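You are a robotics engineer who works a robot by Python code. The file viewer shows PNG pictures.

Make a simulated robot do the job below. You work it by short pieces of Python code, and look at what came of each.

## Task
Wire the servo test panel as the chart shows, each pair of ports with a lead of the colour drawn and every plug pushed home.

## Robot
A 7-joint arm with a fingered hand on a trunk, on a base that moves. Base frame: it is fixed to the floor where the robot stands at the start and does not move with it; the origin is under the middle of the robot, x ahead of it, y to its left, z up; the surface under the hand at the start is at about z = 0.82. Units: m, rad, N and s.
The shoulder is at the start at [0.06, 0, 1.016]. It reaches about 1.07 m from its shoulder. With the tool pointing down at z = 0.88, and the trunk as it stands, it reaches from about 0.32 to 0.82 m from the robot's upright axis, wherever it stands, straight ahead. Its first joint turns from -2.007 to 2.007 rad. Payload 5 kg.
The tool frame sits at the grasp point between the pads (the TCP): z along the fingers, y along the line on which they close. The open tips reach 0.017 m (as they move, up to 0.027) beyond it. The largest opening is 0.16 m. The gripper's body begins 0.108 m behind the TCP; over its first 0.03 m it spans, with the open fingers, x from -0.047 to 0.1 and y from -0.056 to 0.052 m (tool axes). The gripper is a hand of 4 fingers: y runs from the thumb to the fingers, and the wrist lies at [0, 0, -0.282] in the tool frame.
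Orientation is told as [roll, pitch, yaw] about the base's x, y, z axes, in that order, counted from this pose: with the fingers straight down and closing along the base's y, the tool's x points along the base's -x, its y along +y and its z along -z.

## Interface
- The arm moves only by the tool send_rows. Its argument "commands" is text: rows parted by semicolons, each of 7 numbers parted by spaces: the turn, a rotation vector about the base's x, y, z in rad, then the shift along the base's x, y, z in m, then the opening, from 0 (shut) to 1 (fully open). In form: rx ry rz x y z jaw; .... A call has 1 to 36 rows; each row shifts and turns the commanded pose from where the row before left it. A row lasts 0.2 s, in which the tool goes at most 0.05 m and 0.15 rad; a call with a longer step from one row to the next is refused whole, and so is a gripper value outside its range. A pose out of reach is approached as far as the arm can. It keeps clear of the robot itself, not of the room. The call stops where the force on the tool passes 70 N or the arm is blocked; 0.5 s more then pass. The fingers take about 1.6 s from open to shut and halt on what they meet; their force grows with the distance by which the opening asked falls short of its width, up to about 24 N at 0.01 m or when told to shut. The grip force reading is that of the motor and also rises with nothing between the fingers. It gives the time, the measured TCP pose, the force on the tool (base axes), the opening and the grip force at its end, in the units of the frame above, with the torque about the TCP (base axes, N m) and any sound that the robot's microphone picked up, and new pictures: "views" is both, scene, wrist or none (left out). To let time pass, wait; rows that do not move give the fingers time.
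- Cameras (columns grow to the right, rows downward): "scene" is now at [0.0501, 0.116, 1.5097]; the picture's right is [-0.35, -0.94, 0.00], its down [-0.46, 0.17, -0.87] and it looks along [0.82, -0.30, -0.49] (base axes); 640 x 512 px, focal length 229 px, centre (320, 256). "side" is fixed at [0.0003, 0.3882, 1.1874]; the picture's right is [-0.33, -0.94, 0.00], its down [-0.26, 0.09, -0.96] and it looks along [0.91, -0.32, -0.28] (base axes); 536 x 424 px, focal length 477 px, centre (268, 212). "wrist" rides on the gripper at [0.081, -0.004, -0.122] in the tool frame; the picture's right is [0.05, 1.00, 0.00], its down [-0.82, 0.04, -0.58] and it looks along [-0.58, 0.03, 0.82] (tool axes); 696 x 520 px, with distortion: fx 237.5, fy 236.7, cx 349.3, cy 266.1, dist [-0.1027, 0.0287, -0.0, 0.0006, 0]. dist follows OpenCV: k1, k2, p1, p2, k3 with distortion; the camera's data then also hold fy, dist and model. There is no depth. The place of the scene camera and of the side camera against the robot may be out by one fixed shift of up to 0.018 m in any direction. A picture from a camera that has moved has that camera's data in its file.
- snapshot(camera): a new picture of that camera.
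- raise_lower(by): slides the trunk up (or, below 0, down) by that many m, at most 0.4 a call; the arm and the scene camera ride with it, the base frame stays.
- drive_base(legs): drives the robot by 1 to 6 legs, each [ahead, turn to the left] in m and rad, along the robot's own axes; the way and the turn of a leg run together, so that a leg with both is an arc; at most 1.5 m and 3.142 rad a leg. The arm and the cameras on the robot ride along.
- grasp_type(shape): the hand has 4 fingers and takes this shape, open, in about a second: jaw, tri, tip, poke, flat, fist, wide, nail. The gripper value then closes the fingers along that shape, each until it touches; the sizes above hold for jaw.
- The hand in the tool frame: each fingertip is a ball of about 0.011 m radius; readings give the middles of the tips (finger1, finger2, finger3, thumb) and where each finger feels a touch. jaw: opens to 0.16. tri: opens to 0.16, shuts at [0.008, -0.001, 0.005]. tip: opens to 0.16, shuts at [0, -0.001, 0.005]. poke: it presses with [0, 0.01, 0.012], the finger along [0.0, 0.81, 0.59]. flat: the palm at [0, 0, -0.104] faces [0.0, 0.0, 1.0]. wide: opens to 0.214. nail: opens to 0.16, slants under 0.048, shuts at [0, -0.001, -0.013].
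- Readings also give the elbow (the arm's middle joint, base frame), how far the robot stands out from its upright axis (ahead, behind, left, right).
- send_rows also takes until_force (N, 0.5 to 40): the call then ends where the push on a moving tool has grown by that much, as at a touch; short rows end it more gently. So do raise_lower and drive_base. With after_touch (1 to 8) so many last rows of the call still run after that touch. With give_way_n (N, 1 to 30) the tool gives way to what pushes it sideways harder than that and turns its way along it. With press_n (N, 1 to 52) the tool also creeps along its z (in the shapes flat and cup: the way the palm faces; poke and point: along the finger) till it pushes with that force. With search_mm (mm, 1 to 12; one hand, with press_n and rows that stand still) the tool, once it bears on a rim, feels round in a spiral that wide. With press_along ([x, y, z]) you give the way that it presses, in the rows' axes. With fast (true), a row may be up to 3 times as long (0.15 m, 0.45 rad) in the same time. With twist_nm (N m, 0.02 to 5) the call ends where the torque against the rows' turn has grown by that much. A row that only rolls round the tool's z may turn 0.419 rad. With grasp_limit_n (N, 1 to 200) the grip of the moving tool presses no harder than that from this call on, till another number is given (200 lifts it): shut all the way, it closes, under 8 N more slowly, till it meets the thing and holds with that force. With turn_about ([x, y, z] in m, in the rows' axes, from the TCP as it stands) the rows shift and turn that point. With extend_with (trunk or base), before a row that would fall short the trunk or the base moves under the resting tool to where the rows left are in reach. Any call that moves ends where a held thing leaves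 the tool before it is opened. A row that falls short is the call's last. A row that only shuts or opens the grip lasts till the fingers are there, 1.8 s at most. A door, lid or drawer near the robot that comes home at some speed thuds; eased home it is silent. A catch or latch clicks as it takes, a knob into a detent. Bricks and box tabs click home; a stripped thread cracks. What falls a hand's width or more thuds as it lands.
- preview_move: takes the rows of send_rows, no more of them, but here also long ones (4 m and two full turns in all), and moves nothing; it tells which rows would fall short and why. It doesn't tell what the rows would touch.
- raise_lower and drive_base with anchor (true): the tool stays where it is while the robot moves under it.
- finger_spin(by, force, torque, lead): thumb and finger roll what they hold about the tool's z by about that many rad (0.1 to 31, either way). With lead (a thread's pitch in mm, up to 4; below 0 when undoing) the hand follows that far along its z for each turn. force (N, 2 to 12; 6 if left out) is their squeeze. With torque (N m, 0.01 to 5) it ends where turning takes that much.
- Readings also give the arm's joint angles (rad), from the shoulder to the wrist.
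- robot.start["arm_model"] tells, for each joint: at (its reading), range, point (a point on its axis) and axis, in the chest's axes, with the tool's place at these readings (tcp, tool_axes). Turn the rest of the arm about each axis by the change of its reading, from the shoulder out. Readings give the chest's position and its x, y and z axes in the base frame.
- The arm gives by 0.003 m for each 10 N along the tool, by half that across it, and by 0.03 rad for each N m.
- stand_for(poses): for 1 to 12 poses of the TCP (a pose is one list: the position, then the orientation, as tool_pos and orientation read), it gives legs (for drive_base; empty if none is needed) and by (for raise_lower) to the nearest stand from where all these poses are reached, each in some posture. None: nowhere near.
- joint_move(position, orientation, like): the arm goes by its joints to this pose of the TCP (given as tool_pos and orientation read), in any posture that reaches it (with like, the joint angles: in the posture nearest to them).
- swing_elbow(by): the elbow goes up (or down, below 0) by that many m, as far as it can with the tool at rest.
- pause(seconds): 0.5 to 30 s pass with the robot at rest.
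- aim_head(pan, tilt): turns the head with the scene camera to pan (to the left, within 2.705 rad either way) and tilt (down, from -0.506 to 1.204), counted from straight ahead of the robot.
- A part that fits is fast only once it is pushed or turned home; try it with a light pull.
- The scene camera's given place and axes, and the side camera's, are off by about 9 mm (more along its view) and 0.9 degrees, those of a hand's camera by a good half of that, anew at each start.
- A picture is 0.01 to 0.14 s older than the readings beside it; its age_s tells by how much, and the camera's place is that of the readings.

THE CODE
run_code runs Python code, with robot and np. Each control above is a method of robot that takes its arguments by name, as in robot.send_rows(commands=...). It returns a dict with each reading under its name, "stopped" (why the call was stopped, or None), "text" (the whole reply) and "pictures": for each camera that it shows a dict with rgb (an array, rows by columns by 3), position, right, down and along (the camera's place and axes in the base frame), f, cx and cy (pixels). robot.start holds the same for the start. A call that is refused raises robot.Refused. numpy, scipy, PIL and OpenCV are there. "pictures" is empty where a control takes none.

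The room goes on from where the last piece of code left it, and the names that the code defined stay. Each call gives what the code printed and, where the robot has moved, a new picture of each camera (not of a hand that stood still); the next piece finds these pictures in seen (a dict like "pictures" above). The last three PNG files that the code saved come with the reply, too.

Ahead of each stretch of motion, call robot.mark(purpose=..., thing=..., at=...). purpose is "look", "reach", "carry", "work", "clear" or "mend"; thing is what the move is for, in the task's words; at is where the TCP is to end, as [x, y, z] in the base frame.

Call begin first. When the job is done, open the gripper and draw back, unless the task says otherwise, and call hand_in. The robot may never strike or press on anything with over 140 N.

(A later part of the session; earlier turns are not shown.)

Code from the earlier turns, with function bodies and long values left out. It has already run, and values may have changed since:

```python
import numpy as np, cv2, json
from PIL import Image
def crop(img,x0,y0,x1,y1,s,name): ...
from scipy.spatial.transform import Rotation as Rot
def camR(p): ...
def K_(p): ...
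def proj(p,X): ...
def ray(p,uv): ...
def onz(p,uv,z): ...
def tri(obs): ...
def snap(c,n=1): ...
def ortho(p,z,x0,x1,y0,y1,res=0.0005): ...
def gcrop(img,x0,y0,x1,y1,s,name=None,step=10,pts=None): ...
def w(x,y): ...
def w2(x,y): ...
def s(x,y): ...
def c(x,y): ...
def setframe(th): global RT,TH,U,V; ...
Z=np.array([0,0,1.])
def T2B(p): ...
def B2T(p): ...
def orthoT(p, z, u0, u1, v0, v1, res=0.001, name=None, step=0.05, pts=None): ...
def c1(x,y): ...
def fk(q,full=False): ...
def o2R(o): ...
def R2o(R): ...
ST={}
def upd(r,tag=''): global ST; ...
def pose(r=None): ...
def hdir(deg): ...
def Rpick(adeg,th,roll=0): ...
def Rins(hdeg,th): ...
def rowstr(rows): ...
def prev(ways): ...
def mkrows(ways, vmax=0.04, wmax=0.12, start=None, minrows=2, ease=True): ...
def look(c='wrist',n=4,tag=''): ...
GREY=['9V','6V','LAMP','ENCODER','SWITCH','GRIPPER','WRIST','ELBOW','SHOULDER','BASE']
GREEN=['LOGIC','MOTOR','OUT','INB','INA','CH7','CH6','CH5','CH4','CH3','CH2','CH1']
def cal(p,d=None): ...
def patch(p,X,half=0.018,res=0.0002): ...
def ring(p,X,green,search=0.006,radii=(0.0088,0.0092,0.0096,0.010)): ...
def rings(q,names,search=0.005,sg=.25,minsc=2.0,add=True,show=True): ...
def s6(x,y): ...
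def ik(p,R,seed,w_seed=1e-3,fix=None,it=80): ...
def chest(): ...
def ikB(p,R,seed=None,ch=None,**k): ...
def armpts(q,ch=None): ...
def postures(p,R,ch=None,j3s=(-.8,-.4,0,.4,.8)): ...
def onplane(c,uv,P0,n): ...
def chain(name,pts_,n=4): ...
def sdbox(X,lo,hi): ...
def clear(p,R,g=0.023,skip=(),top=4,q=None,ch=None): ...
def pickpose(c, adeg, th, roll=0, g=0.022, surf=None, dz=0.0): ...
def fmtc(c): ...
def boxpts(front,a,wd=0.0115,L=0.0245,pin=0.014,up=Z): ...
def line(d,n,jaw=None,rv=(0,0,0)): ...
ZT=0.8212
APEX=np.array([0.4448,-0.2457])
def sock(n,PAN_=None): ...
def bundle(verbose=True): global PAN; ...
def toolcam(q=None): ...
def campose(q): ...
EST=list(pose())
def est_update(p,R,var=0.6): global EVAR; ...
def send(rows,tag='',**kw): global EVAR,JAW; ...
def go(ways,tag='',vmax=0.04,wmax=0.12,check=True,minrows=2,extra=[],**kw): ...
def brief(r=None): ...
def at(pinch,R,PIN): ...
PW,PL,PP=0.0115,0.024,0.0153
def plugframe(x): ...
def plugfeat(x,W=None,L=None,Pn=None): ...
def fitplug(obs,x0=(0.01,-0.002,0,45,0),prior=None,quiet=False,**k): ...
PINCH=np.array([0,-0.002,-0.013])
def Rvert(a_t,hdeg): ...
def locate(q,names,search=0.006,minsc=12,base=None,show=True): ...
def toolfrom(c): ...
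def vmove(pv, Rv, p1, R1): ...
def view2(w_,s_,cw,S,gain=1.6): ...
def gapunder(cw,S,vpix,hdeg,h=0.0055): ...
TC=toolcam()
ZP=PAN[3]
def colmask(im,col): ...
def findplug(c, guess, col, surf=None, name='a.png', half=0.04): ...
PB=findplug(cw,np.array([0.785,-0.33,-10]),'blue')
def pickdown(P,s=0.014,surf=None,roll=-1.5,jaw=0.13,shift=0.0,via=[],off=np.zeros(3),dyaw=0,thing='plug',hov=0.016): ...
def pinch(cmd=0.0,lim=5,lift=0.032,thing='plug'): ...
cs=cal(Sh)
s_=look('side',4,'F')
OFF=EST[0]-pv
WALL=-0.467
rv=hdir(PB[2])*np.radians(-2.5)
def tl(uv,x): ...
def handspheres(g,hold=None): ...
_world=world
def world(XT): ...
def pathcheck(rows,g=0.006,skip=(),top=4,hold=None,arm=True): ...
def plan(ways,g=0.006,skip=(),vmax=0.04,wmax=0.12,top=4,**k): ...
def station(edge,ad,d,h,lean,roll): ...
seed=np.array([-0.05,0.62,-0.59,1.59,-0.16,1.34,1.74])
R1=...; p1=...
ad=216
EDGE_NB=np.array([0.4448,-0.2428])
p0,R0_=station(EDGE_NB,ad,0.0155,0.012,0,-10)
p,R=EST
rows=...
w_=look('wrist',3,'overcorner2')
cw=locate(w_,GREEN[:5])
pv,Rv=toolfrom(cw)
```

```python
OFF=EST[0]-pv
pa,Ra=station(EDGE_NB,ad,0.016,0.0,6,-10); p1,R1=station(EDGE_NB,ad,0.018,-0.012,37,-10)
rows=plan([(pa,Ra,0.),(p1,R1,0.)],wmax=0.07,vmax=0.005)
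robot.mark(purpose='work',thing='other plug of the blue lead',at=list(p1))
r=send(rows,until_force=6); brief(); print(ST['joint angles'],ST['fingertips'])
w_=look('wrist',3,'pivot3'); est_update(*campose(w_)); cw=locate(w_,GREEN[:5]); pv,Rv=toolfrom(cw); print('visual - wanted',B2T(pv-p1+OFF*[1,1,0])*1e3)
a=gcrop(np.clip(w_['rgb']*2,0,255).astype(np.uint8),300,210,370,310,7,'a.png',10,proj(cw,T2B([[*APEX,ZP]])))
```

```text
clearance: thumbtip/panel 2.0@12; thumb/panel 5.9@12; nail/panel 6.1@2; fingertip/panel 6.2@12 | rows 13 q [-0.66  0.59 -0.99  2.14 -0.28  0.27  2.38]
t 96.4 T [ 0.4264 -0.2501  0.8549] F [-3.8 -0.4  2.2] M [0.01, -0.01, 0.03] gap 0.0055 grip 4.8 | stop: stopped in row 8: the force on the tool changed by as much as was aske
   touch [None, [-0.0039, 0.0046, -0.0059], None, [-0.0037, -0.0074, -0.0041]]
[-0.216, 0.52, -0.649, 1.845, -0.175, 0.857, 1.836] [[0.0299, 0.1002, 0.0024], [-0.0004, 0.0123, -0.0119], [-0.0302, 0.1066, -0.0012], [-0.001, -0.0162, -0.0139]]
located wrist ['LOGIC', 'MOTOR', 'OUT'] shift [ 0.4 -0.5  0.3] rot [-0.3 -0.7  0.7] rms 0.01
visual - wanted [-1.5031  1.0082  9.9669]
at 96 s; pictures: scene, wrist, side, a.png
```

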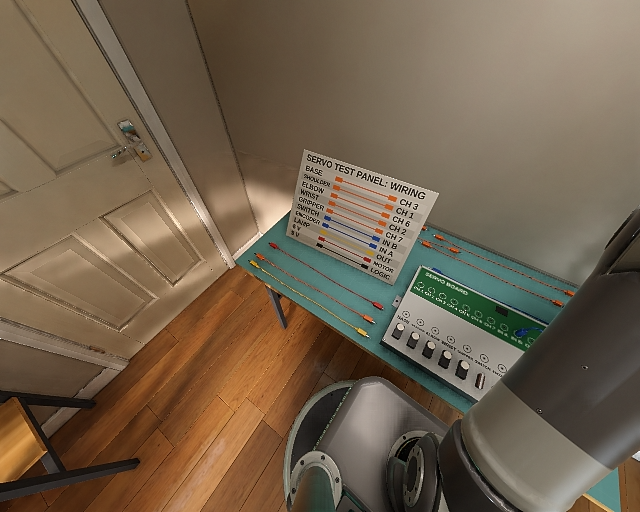

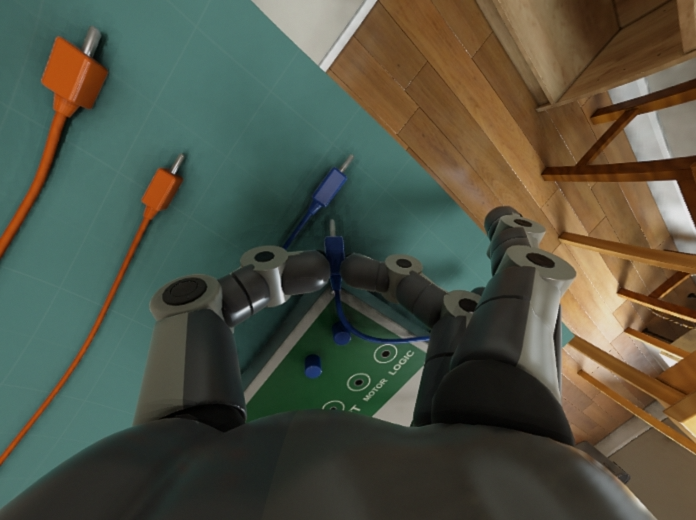

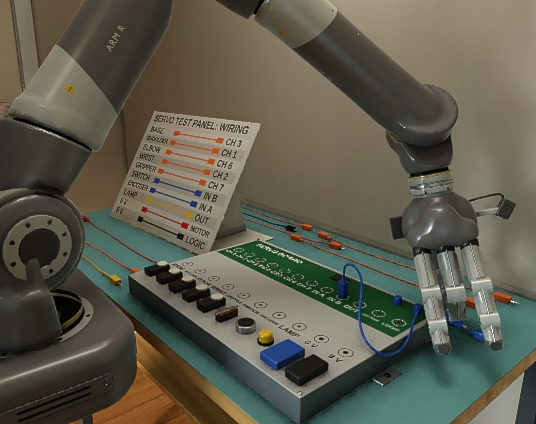

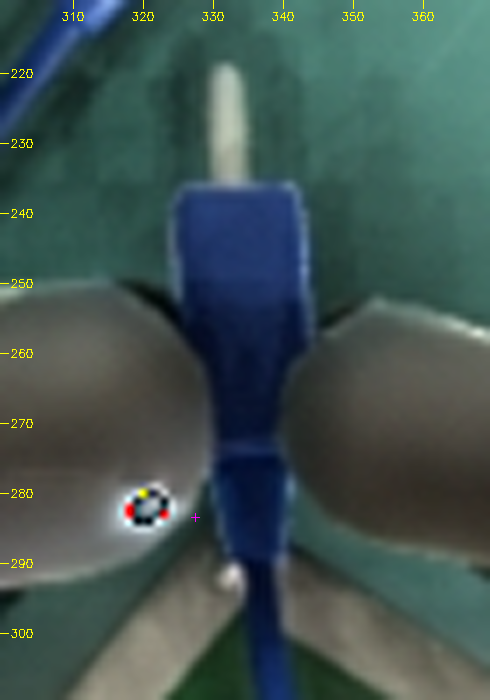

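```python
def bright(im,g): return np.clip(im.astype(float)*g,0,255).astype(np.uint8)
ob={'tip':(332,218.3),'ft':(333.3,235.5),'rt':(335,273.3),'be':(336.3,290)}
for zf in (0.004,0.007,0.010):
    x=fitplug(ob,prior=lambda x:[(x[2]-zf)/1e-5]); f,a,up,_=plugframe(x)
    tip=pv+Rv@(f+a*PP); be=pv+Rv@(f-a*(PL+.0105)); print('   tip above table %.1f'%((tip[2]-ZT)*1e3),'boot end rel. edge',((B2T(be)-[*EDGE_NB,ZP])*1e3).round(1),'rear top',((f-a*PL+up*PW/2)*1e3).round(1))
print('lean',np.degrees(np.arcsin(Rv[2,0])))
```

```text
front [11.1 -2.8  4. ] theta 57.4 yaw -6.0 tip [19.3 -4.4 16.8] pinch s 20.3 up -0.1 sd [0.2 0.1 0.  0.8 0.3] res [ 0.3 -0.1 -0.7 -1.5  0.5 -3.8 -0.2  6.   0.  -1.2]
   tip above table 21.7 boot end rel. edge [-4.6 -2.6 20.4] rear top [  3.   -0.3 -19.2]
front [ 9.5 -3.   7. ] theta 54.4 yaw -6.0 tip [18.4 -4.6 19.4] pinch s 21.8 up 3.9 sd [0.2 0.1 0.  0.9 0.3] res [ 0.3 -0.6 -0.7 -0.5  0.5 -3.1 -0.2  4.5  0.  -1.2]
   tip above table 19.1 boot end rel. edge [-3.4 -0.9 15.8] rear top [  0.3  -0.4 -15.7]
front [ 8.  -3.1 10. ] theta 51.3 yaw -6.0 tip [17.5 -4.7 21.9] pinch s 22.9 up 8.2 sd [0.2 0.1 0.  1.1 0.3] res [ 0.4 -1.  -0.7  0.6  0.5 -2.4 -0.2  3.   0.  -1.2]
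   tip above table 16.4 boot end rel. edge [-2.3  0.8 11.1] rear top [ -2.5  -0.6 -12.2]
lean 14.171167084727175
at 96 s; pictures: none, as the robot has not moved
```

```python
p,R=EST; Rl=Rpick(205,0,-5); pl=T2B([0.392,-0.185,ZT+0.006])+OFF*[1,1,0]
rows=plan([(p+Z*0.012+hdir(216)*0.008,R,0.),(pl+hdir(205)*0.011+Z*0.035,Rl,0.),(pl+hdir(205)*0.011+Z*0.022,Rl,0.)],vmax=0.025,wmax=0.09)
robot.mark(purpose='mend',thing='other plug of the blue lead',at=list(pl))
r=send(rows); brief()
r=send(line(-hdir(205)*0.008-Z*0.011,3)+line(-hdir(205)*0.003-Z*0.010,3),until_force=6); brief(); print('over surface %.1f'%((pose()[0][2]-ZT)*1e3))
w_=look('wrist',3,'laid'); a=gcrop(bright(w_['rgb'],1.8),300,200,370,295,6,'a.png',10)
```

```text
clearance: nail/panel 14.8@0; thumbtip/panel 16.2@0; thumb/panel 18.8@0; fingertip/panel 22.3@0 | rows 7 q [ 0.07  0.55 -0.59  1.76 -0.05  1.14  1.58]
t 98.2 T [ 0.3816 -0.1891  0.8456] F [ 0.1  0.6 -0.7] M [0.0, -0.03, 0.0] gap 0.0054 grip 3.5 | stop: 
   touch [None, [-0.004, 0.0038, -0.0032], None, [-0.0022, -0.0079, -0.0023]]
t 99.9 T [ 0.391  -0.1856  0.8284] F [-0.3  0.6  2.1] M [0.05, -0.02, -0.02] gap 0.0042 grip 4.9 | stop: 
   touch [None, [0.0001, 0.0046, -0.0031], None, [-0.0013, -0.0072, -0.0017]]
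over surface 7.2
at 100 s; pictures: scene, wrist, side, a.png
```

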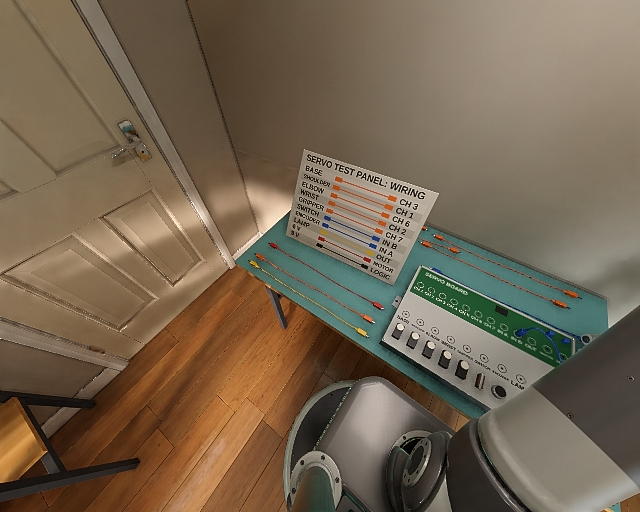

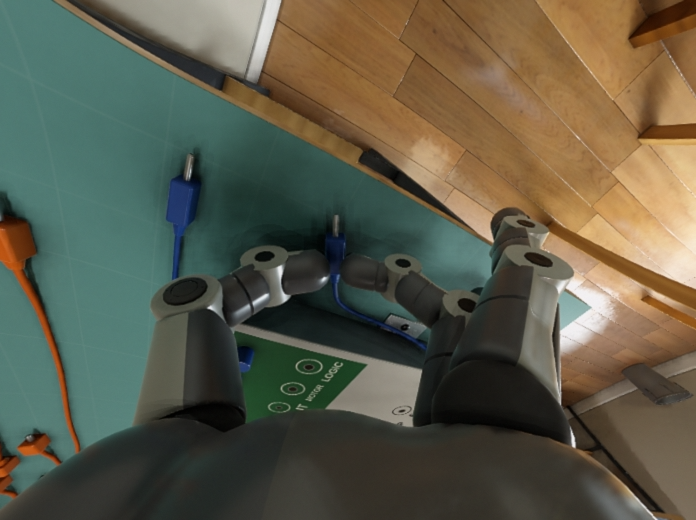

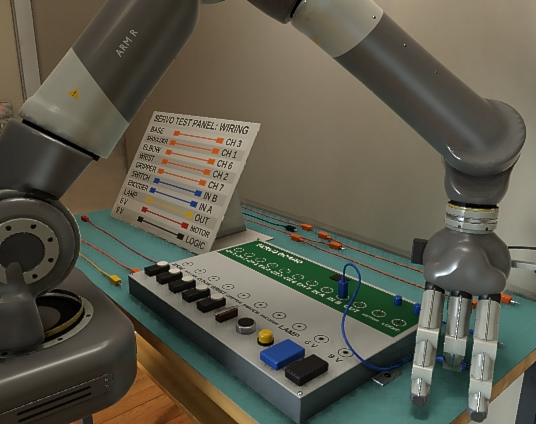

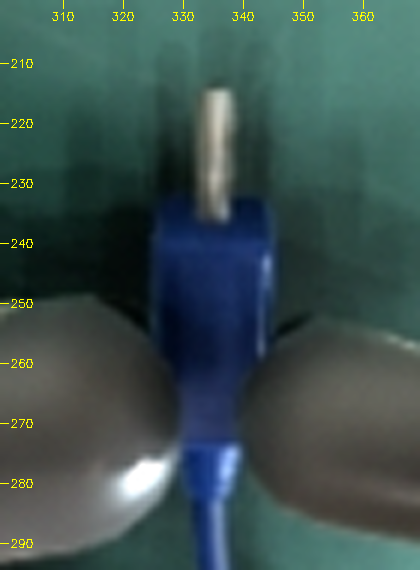

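```python
r=send([[0,0,0,0,0,0,0.115]]); 
rv=hdir(205)*np.radians(2.5)
r=send(line(-Z*0.003,1,None,rv)+line(-Z*0.009,4),until_force=2.5); brief(); print('over surface %.1f'%((pose()[0][2]-ZT)*1e3))
w_=look('wrist',2,'down'); a=gcrop(bright(w_['rgb'],1.8),300,200,370,295,6,None,10)
if pose()[0][2]-ZT<0.0025:
    pinch(thing='other plug of the blue lead',lift=0.04)
    w_=look('wrist',3,'held'); b=gcrop(bright(w_['rgb'],1.8),300,200,370,295,6,None,10); a=np.hstack([a,b])
Image.fromarray(a).save('a.png')
```

```text
t 103.0 T [ 0.3917 -0.1838  0.8189] F [ 1.2 -0.3  1.5] M [-0.04, -0.03, 0.02] gap 0.0183 grip 0.1 | stop: stopped in row 5: the force on the tool changed by as much as was aske
   touch [None, None, None, [-0.0001, -0.0238, -0.001]]
over surface -2.3
t 104.3 T [ 0.3911 -0.1829  0.8204] F [-0.4  1.2  3.1] M [0.19, 0.07, 0.04] gap 0.0094 grip 4.3 | stop: 
   mean force [-0.31, 0.05, 1.12]
   touch [None, [-0.0012, 0.0047, -0.014], [-0.0298, 0.1122, 0.0044], [0.0028, -0.0077, -0.0135]]
[[0.0299, 0.1087, -0.0026], [0.0004, 0.0141, -0.0119], [-0.0303, 0.1124, -0.0041], [0.0005, -0.017, -0.0138]]
t 105.5 T [ 0.3904 -0.1844  0.8588] F [0.8 0.7 0.3] M [0.0, 0.0, -0.01] gap 0.0082 grip 4.7 | stop: 
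   touch [None, [-0.0005, 0.0052, -0.0121], None, [0.0023, -0.0076, -0.0123]]
[[0.0297, 0.1013, 0.0012], [0.0004, 0.0141, -0.0119], [-0.0296, 0.1106, -0.0028], [-0.0004, -0.0168, -0.014]]
at 106 s; pictures: scene, wrist, side, a.png
```

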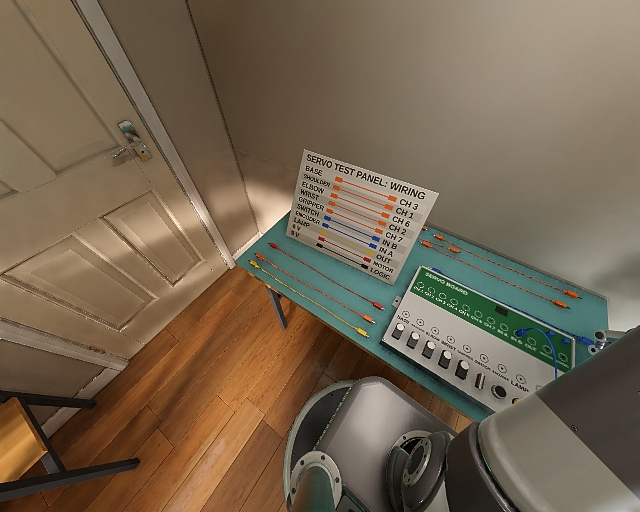

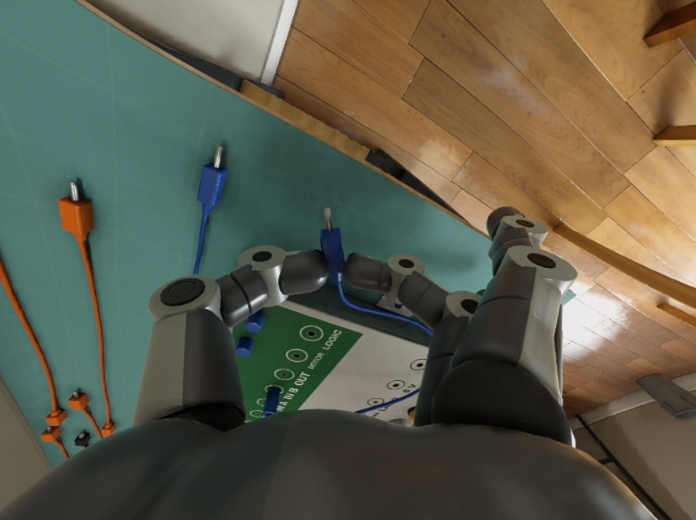

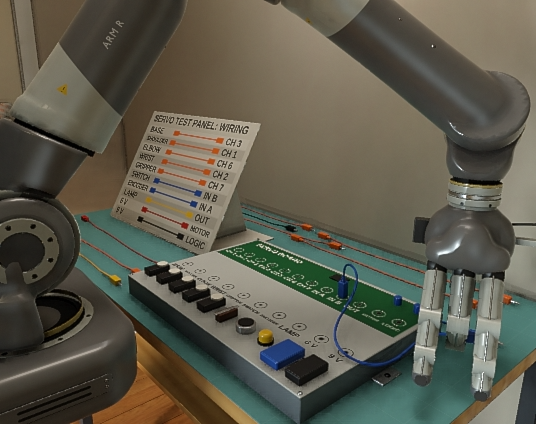

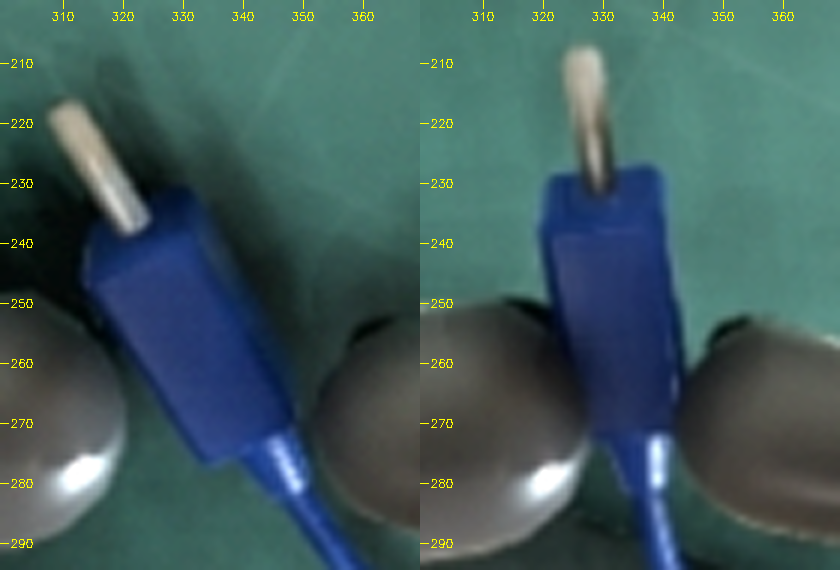

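```python
XP=fitplug({'tip':(326.7,207),'ft':(329.7,238),'rt':(335,271.5),'fb':(330.7,227.7),'be':(337.7,281.5)},(0.018,-.002,-.006,0,-8),prior=lambda x:[(x[2]+0.0065)/1e-3])
est_update(*campose(w_)); cw=locate(w_,GREEN[:5]+GREY[:3]); pv,Rv=toolfrom(cw); OFF=EST[0]-pv; print(B2T(OFF)*1e3)
ad=213; EDGE=np.array([0.4448,-0.2432])
p0,R0_=station(EDGE,ad,0.012,0.008,0,-9)
p,R=EST
rows=plan([(p+Z*0.018,R,0.),(p0+Z*0.008,R0_,0.),(p0,R0_,0.)],vmax=0.025,wmax=0.08)
robot.mark(purpose='carry',thing='other plug of the blue lead',at=list(p0))
r=send(rows); brief()
w_=look('wrist',3,'overcorner3'); est_update(*campose(w_)); cw=locate(w_,GREEN[:5]); pv,Rv=toolfrom(cw); print('visual - wanted',B2T(pv-p0+OFF*[1,1,0])*1e3); OFF=EST[0]-pv
pa,Ra=station(EDGE,ad,0.0135,-0.007,3,-9); p1,R1=station(EDGE,ad,0.0165,-0.0135,22,-9)
rows=plan([(pa,Ra,0.),(p1,R1,0.)],wmax=0.07,vmax=0.005)
robot.mark(purpose='work',thing='other plug of the blue lead',at=list(p1))
r=send(rows,until_force=4.5); brief()
w_=look('wrist',3,'pivot4'); est_update(*campose(w_)); cw=locate(w_,GREEN[:5]); pv,Rv=toolfrom(cw); print('visual - wanted',B2T(pv-p1+OFF*[1,1,0])*1e3)
a=gcrop(bright(w_['rgb'],2),300,205,370,305,7,'a.png',10,proj(cw,T2B([[*APEX,ZP]])))
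```

```text
front [20.8 -4.  -6.8] theta -0.7 yaw -8.1 tip [36.  -6.2 -6.9] pinch s 20.8 up 6.5 sd [0.4 0.1 0.8 0.8 0.3] res [-0.6 -0.5  0.  -1.9  0.3  2.4  0.9  2.2 -0.6 -2.4 -0.3 -1.6]
located wrist ['LOGIC', 'MOTOR', 'OUT', 'INB', '6V'] shift [-1.7 -1.4 -0. ] rot [ 1.9 -0.2 -0.8] rms 0.02
[0.1939 2.3826 0.2671]
clearance: nail/panel 7.8@6; thumbtip/panel 12.5@6; thumb/panel 15.8@6; fingertip/panel 17.5@6 | rows 7 q [-0.05  0.59 -0.57  1.64 -0.16  1.27  1.61]
t 107.4 T [ 0.4346 -0.2456  0.8649] F [-0.3 -0.6  0.4] M [-0.02, -0.01, -0.03] gap 0.0082 grip 5.4 | stop: 
   touch [None, [-0.0006, 0.0048, -0.012], None, [0.0012, -0.0073, -0.0114]]
located wrist ['LOGIC', 'MOTOR', 'OUT', 'INA'] shift [-0.9 -0.7  0.9] rot [-0.9 -0.7  0. ] rms 0.05
visual - wanted [0.8101 1.5705 0.5008]
clearance: nail/panel 2.9@1; thumbtip/panel 3.8@9; fingertip/panel 6.1@9; thumb/panel 8.2@9 | rows 10 q [-0.35  0.52 -0.74  1.95 -0.18  0.66  2.04]
t 109.8 T [ 0.428  -0.2483  0.8424] F [ 0.1 -0.1  1.8] M [-0.01, -0.03, -0.02] gap 0.0072 grip 5.1 | stop: 
   touch [None, [0.0012, 0.0049, -0.0118], None, [0.0005, -0.0072, -0.01]]
located wrist ['LOGIC', 'MOTOR'] shift [ 0.3 -1.1 -0.3] rot [ 0.1 -1.1 -0.2] rms 0.03
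visual - wanted [-1.5951  0.7371 -0.2983]
at 110 s; pictures: scene, wrist, side, a.png
```

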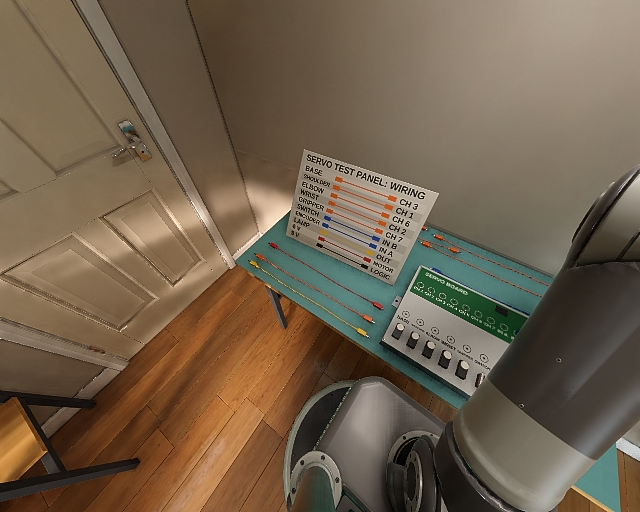

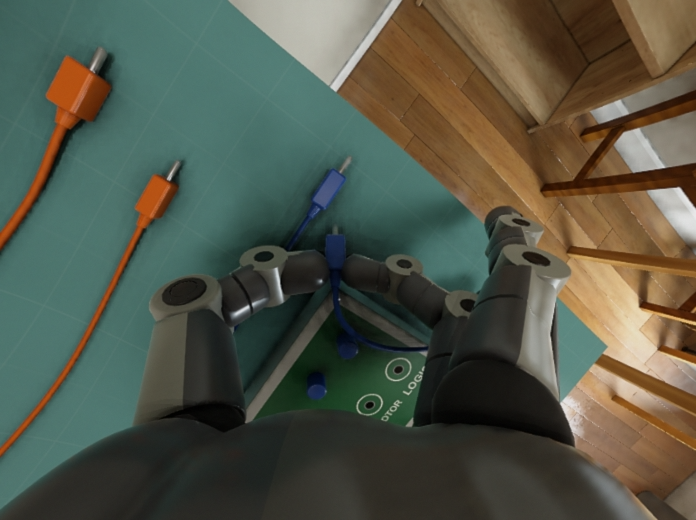

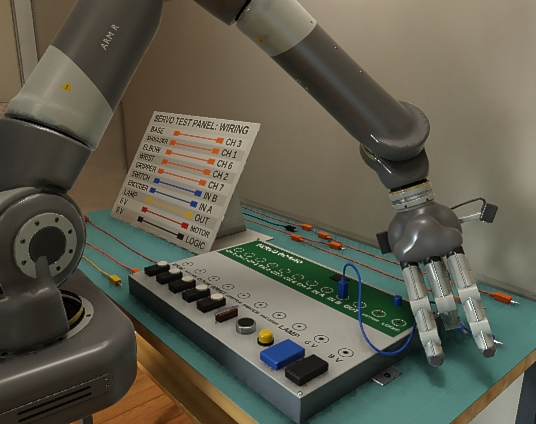

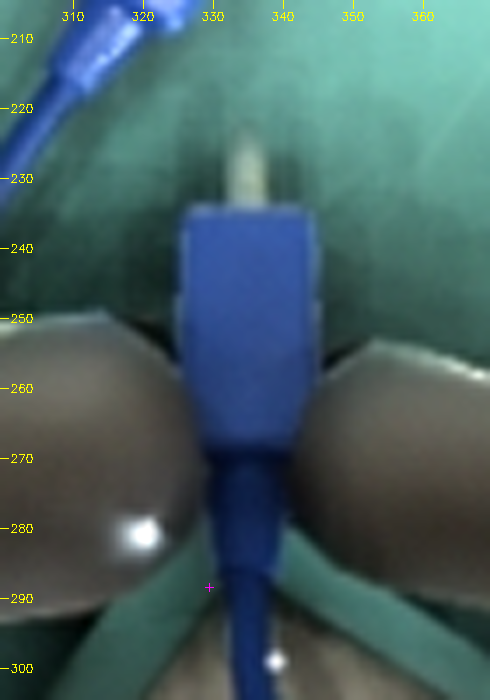

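```python
def fitrange(ob,zs,pv=None,Rv=None):
    for zf in zs:
        x=fitplug(ob,prior=lambda x:[(x[2]-zf)/1e-5],quiet=True); f,a,up,_=plugframe(x); pin=PINCH-f; F=plugfeat(x)
        res=np.sqrt(np.mean([(proj(TC,F[n])[0][1]-v[1])**2 for n,v in ob.items() if v[1] is not None]))
        s_='zf %.0f theta %.1f yaw %.1f s %.1f up %.1f res %.2f'%(zf*1e3,x[3],x[4],-pin@a*1e3,pin@up*1e3,res)
        if pv is not None: s_+=' tip over table %.1f'%(((pv+Rv@(f+a*PP))[2]-ZT)*1e3)
        print(s_)
fitrange({'tip':(334.7,223),'ft':(335,233.7),'rt':(334.8,268.5),'be':(334.8,285.5)},(0.006,0.008,0.01,0.012),pv,Rv)
OFF=EST[0]-pv
p1,R1=station(EDGE,ad,0.0185,-0.0115,36,-9)
rows=plan([(p1,R1,0.)],wmax=0.06,vmax=0.005)
robot.mark(purpose='work',thing='other plug of the blue lead',at=list(p1))
r=send(rows,until_force=4); brief()
w_=look('wrist',3,'pivot5'); est_update(*campose(w_)); cw=locate(w_,GREEN[:5]); pv,Rv=toolfrom(cw); print('visual - wanted',B2T(pv-p1+OFF*[1,1,0])*1e3)
a=gcrop(bright(w_['rgb'],2),300,205,370,305,7,'a.png',10,proj(cw,T2B([[*APEX,ZP]])))
```

```text
zf 6 theta 69.8 yaw -3.1 s 21.0 up -2.1 res 1.56 tip over table 8.3
zf 8 theta 68.7 yaw -3.1 s 22.5 up 0.0 res 1.47 tip over table 6.3
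zf 10 theta 67.4 yaw -3.1 s 24.0 up 2.2 res 1.40 tip over table 4.3
zf 12 theta 66.2 yaw -3.1 s 25.3 up 4.5 res 1.34 tip over table 2.3
clearance: thumbtip/panel 3.1@2; fingertip/panel 5.0@6; nail/panel 6.8@0; finger/panel 6.8@6 | rows 7 q [-0.65  0.6  -0.99  2.12 -0.22  0.33  2.35]
t 111.5 T [ 0.4302 -0.2513  0.8445] F [ 0.9 -2.5  1.6] M [0.03, -0.02, -0.04] gap 0.0047 grip 5.1 | stop: 
   touch [None, [0.001, 0.0052, -0.0101], None, [0.0004, -0.0069, -0.0123]]
located wrist ['LOGIC', 'MOTOR'] shift [-0.2 -1.2 -0.1] rot [ 0.4 -0.8 -0. ] rms 0.02
visual - wanted [ 2.7345 -0.2373 -0.561 ]
at 112 s; pictures: scene, wrist, side, a.png
```

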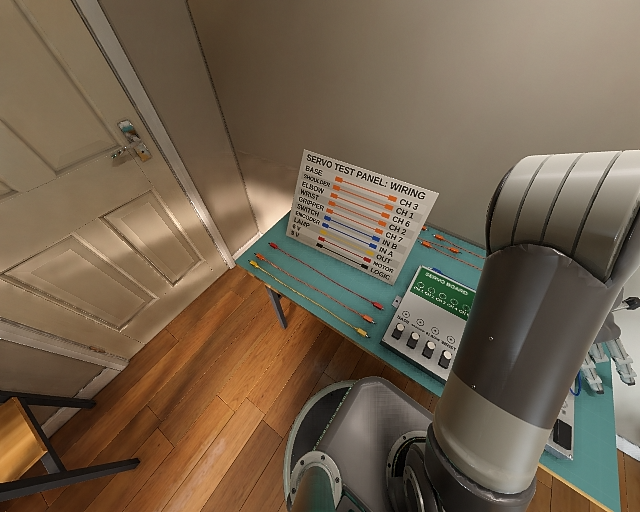

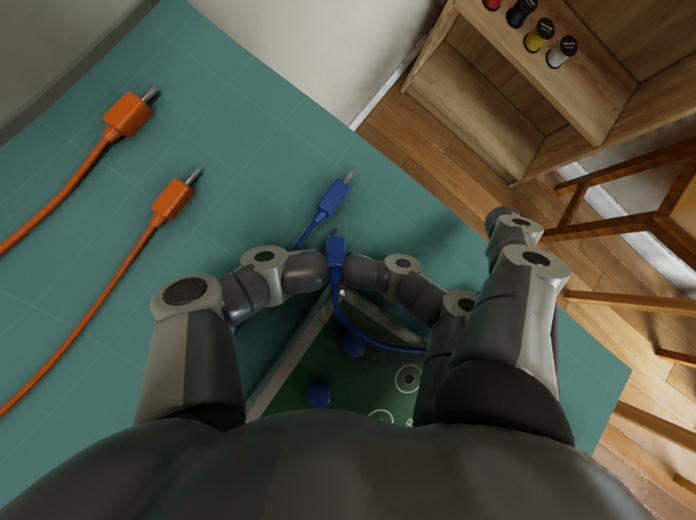

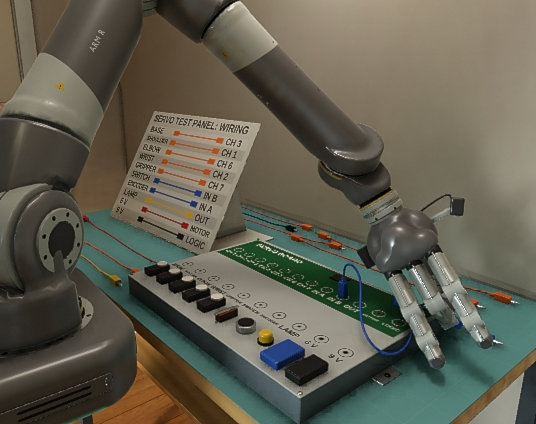

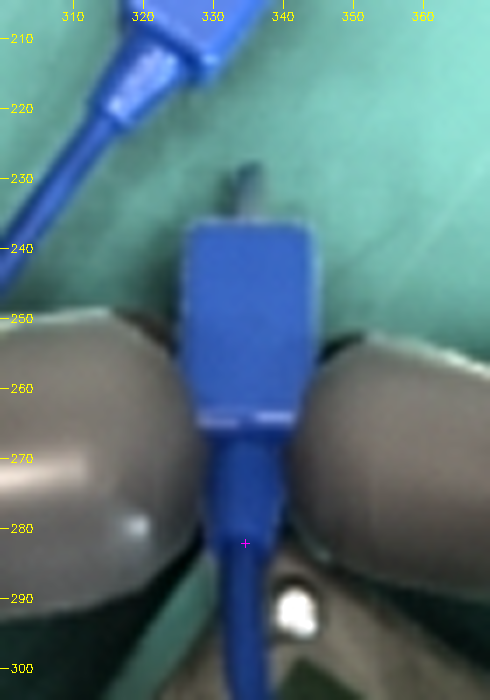

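```python
ob={'tip':(335.2,227.7),'ft':(335.2,236),'rt':(334.8,264.5),'be':(334.3,281.5)}
fitrange(ob,(0.008,0.01,0.012,0.014),pv,Rv)
OFF=EST[0]-pv
XP=fitplug(ob,prior=lambda x:[(x[2]-0.012)/1e-5],quiet=True); f,a_t,up,_=plugframe(XP); TIP=f+a_t*PP
SN='SWITCH'; HD=-55; S=sock(SN); Ri=Rvert(a_t,HD); ph=S+Z*0.016-Ri@TIP+OFF
print(fmtc(clear(S-Z*0.006-Ri@TIP,Ri,.006,top=4)))
p,R=EST
rows=plan([(p+Z*0.03+hdir(ad)*0.005,Rpick(215,28,-8),0.),(T2B([0.47,-0.21,0.935]),Rpick(240,5,-4),0.),(ph+Z*0.035-U*0.02,Ri,0.),(ph,Ri,0.)])
robot.mark(purpose='carry',thing='blue plug to SWITCH',at=list(ph))
def hoverlook(SN,gain=1.6):
    global w_,s_,cw,cs,pv,Rv,OFF
    w_=look('wrist',4,'hov'+SN); s_=look('side',6,'hov'+SN); est_update(*campose(w_))
    cw=locate(w_,GREY+GREEN); cs=locate(s_,GREY+GREEN,minsc=9,show=False); pv,Rv=toolfrom(cw); OFF=EST[0]-pv
    T=pv+Rv@TIP; S=sock(SN); print('tip rel socket',(B2T(T-S)*1e3).round(1),'tilt',np.degrees(B2T(Rv@a_t)[:2]).round(1))
    a=gcrop(bright(w_['rgb'],gain),305,205,365,290,8,None,10,proj(cw,[S])); u0,v0=proj(cs,T)[0].astype(int)
    ray_=T-cw['position']; ray_/=np.linalg.norm(ray_)
    b=gcrop(bright(s_['rgb'],1.4),u0-20,v0-28,u0+20,v0+12,17,None,5,proj(cs,[S,T-ray_*.005,T+ray_*.005]))
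    Image.fromarray(np.hstack([a,b])).save('a.png')
if rows: r=send(rows); brief(); hoverlook(SN,1.2)
```

```text
zf 8 theta 79.4 yaw -2.4 s 21.8 up -2.4 res 1.22 tip over table 10.2
zf 10 theta 78.5 yaw -2.4 s 23.6 up -0.6 res 1.12 tip over table 8.2
zf 12 theta 77.7 yaw -2.4 s 25.3 up 1.2 res 1.04 tip over table 6.1
zf 14 theta 76.8 yaw -2.4 s 27.0 up 3.0 res 0.96 tip over table 4.1
spare/panel 6.2; thumb/parts 8.9; spare/plug INB 15.8; nail/panel 20.6
clearance: thumbtip/panel 6.1@0; fingertip/panel 9.6@0; thumb/panel 10.1@0; nail/panel 10.2@0 | rows 19 q [-0.38 -0.05 -0.39  2.33 -0.55  1.19  0.71]
t 115.8 T [ 0.6249 -0.0576  0.8997] F [0.2 0.5 0.1] M [-0.02, -0.03, -0.05] gap 0.0047 grip 5.0 | stop: 
   touch [None, [0.0008, 0.0052, -0.0097], None, [0.0002, -0.007, -0.0109]]
located wrist ['6V', 'ENCODER', 'SWITCH', 'GRIPPER', 'WRIST', 'ELBOW', 'SHOULDER', 'LOGIC', 'MOTOR', 'OUT', 'INB', 'INA', 'CH7'] shift [-0.5 -2.2 -0.5] rot [-2.6 -1.   0.9] rms 0.07
tip rel socket [-2.5 -1.3 16.9] tilt [-0.1  0.1]
at 116 s; pictures: scene, wrist, side, a.png
```

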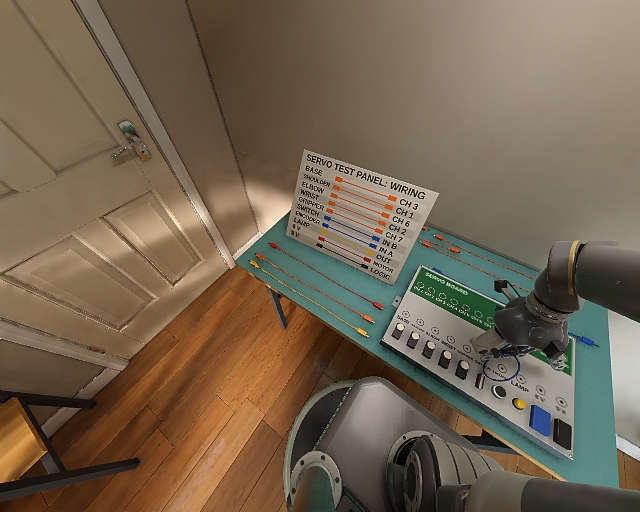

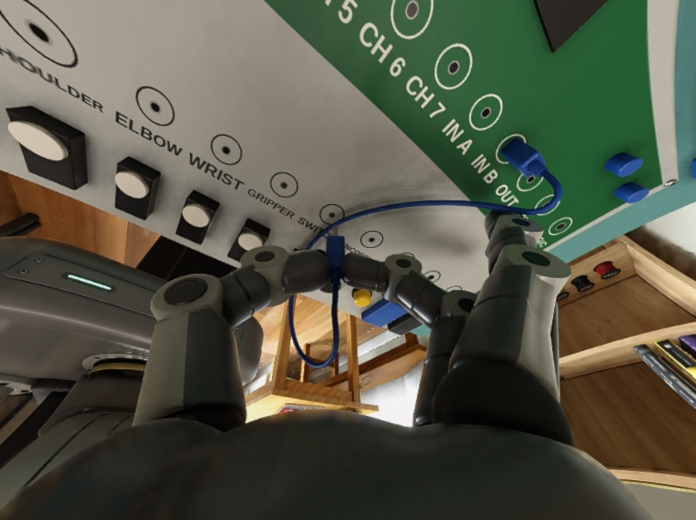

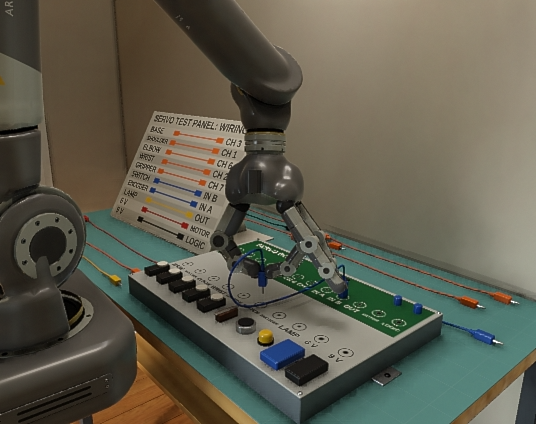

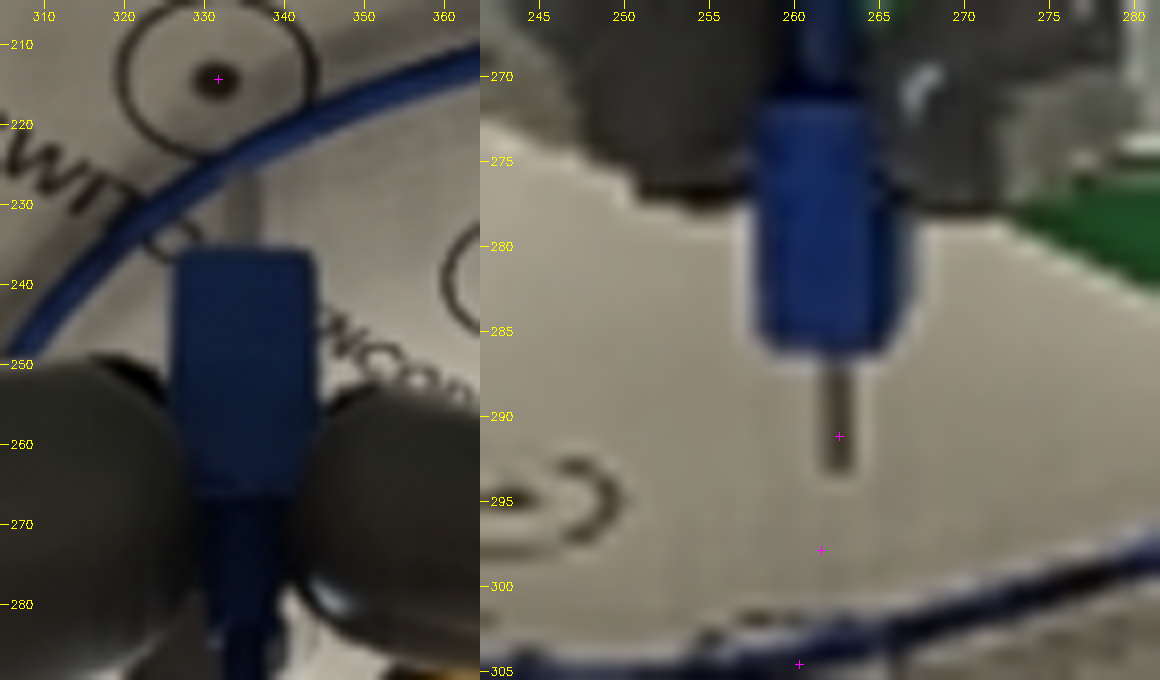

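```python
def retip(ob,side_uv,yaw=None):
    global XP,f,a_t,up,TIP
    X,e=tri([(cw,ob['tip']),(cs,side_uv)]); T=(X-pv)@Rv; print('tip in tool',(T*1e3).round(1),e)
    XP=fitplug(ob,prior=lambda x:[((plugframe(x)[0]+plugframe(x)[1]*PP)[2]-T[2])/1e-4])
    if yaw is not None: XP[4]=yaw
    f,a_t,up,_=plugframe(XP); TIP=T
retip({'tip':(335,226.3),'ft':(335,235.6),'rt':(334.8,266)},(262.5,293.3))
def near(SN,HD,h=0.003,dxy=np.zeros(3)):
    S=sock(SN); Ri=Rvert(a_t,HD); p1,R1=vmove(pv,Rv,S+Z*h+dxy-Ri@TIP,Ri)
    robot.mark(purpose='carry',thing='plug to '+SN,at=list(p1))
    d=p1-EST[0]
    return go([(p1+Z*0.004,R1,0.0),(p1,R1,0.0)] if d[2]<-0.006 else [(p1,R1,0.0)],vmax=0.007,wmax=0.04,minrows=2,check=False)
near(SN,HD); hoverlook(SN,1.2)
```

```text
tip in tool [ 9.9 -2.7 25.6] [array([ 0.1, -0. ]), array([-0., -0.])]
front [ 5.1 -2.  11. ] theta 72.8 yaw -2.9 tip [ 9.6 -2.8 25.6] pinch s 24.4 up 2.3 sd [0.2 0.1 0.1 0.7 0.4] res [ 0.1 -1.4 -0.1  2.3  0.  -1.  -0.  -0.6]
t 117.2 T [ 0.6276 -0.0566  0.8856] F [-0.2 -1.   0.2] M [-0.03, 0.01, 0.02] gap 0.0047 grip 4.7 | stop: 
   touch [None, [0.0016, 0.005, -0.0098], None, [0.0001, -0.0068, -0.011]]
located wrist ['6V', 'ENCODER', 'GRIPPER', 'WRIST', 'ELBOW', 'LOGIC', 'MOTOR', 'OUT', 'INB', 'INA', 'CH7'] shift [ 0.2 -1.5 -0.1] rot [-1.  -2.   0.5] rms 0.08
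tip rel socket [0.1 0.8 2. ] tilt [-0.  -0.1]
at 117 s; pictures: scene, wrist, side, a.png
```

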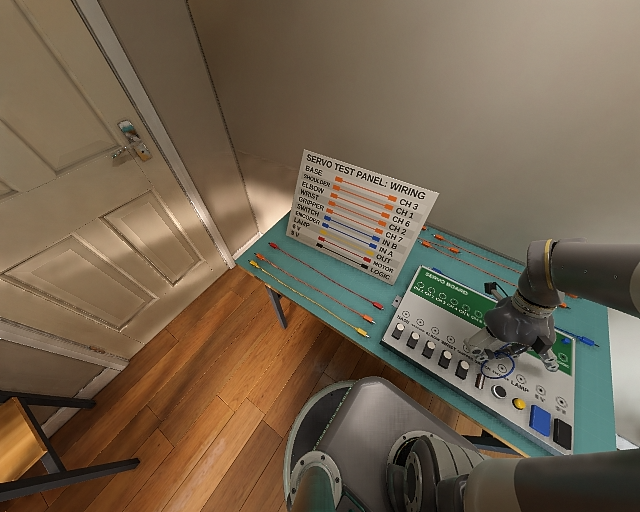

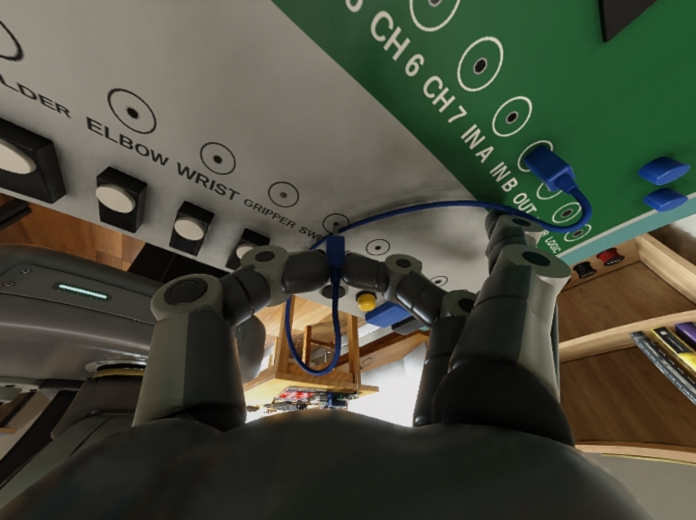

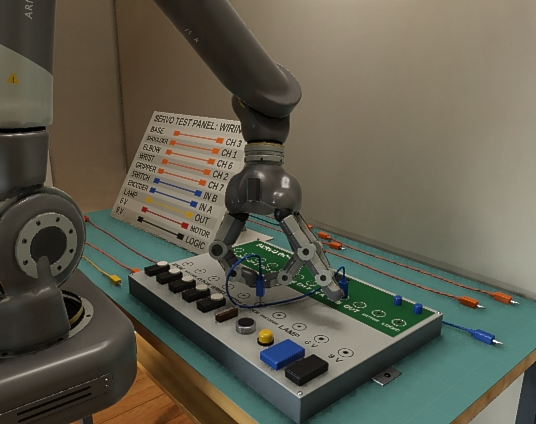

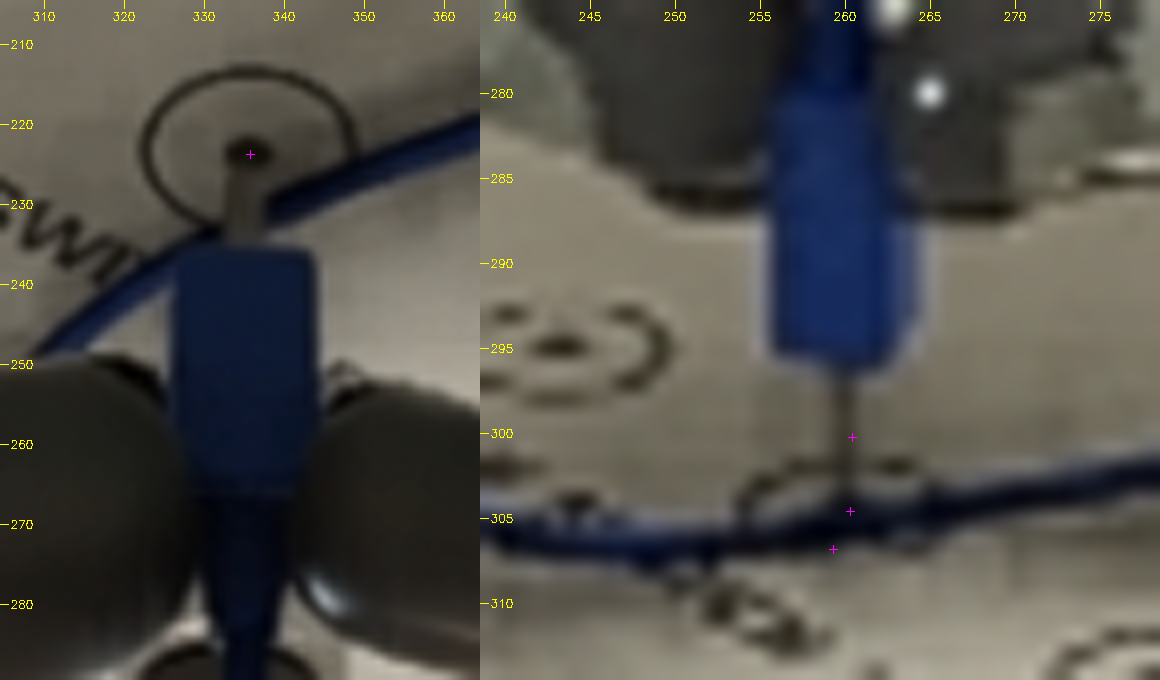

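```python
S=sock(SN); h=hdir(HD); y_=np.cross(-Z,h)
for uv in ((320,241.5),(326,237.3),(340,230.2),(346,227),(355,223)):
    d=ray(cw,[uv])[0]; ts=np.linspace(0.13,0.19,600); X=cw['position']+ts[:,None]*d; q=proj(cs,X)
    yc=np.interp(q[:,0],[240,246,252,258,264,270,277],[305.8,306.6,306.5,305.7,304.7,303.7,302.6]); k=np.argmin(np.abs(q[:,1]-yc)); e=X[k]-S
    print(uv,'x %.1f y %.1f h %.1f'%(e@h*1e3,e@y_*1e3,e[2]*1e3))
```

```text
(320, 241.5) x -15.2 y -11.5 h 2.9
(326, 237.3) x -11.5 y -7.0 h 2.1
(340, 230.2) x -4.4 y 3.1 h 1.8
(346, 227) x -1.4 y 7.2 h 1.7
(355, 223) x 2.7 y 13.3 h 1.8
at 117 s; pictures: none, as the robot has not moved
```

```python
n_=-0.815*h+0.58*y_; T=pv+Rv@TIP; d=S-T; d[2]=0
robot.mark(purpose='work',thing='the blue lead lying across SWITCH',at=list(EST[0]+n_*0.014))
r=send(line(-Z*0.0011+n_*0.001,1)+line(n_*0.014,3)+line(Z*0.002,1)+line(-n_*0.015+d,3),until_force=3); brief()
hoverlook(SN,1.2)
```

```text
t 119.2 T [ 0.6278 -0.0558  0.8863] F [-0.4  0.1 -0.2] M [-0.03, -0.04, -0.02] gap 0.0048 grip 4.6 | stop: 
   touch [None, [0.0017, 0.005, -0.0102], None, [0.0002, -0.0073, -0.0096]]
located wrist ['6V', 'ENCODER', 'GRIPPER', 'WRIST', 'ELBOW', 'LOGIC', 'MOTOR', 'OUT', 'INB', 'INA', 'CH7'] shift [-0.3 -1.7 -0.1] rot [-0.1 -1.4  0.4] rms 0.06
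tip rel socket [0.8 0.3 3. ] tilt [-0.1  0. ]
at 119 s; pictures: scene, wrist, side, a.png
```

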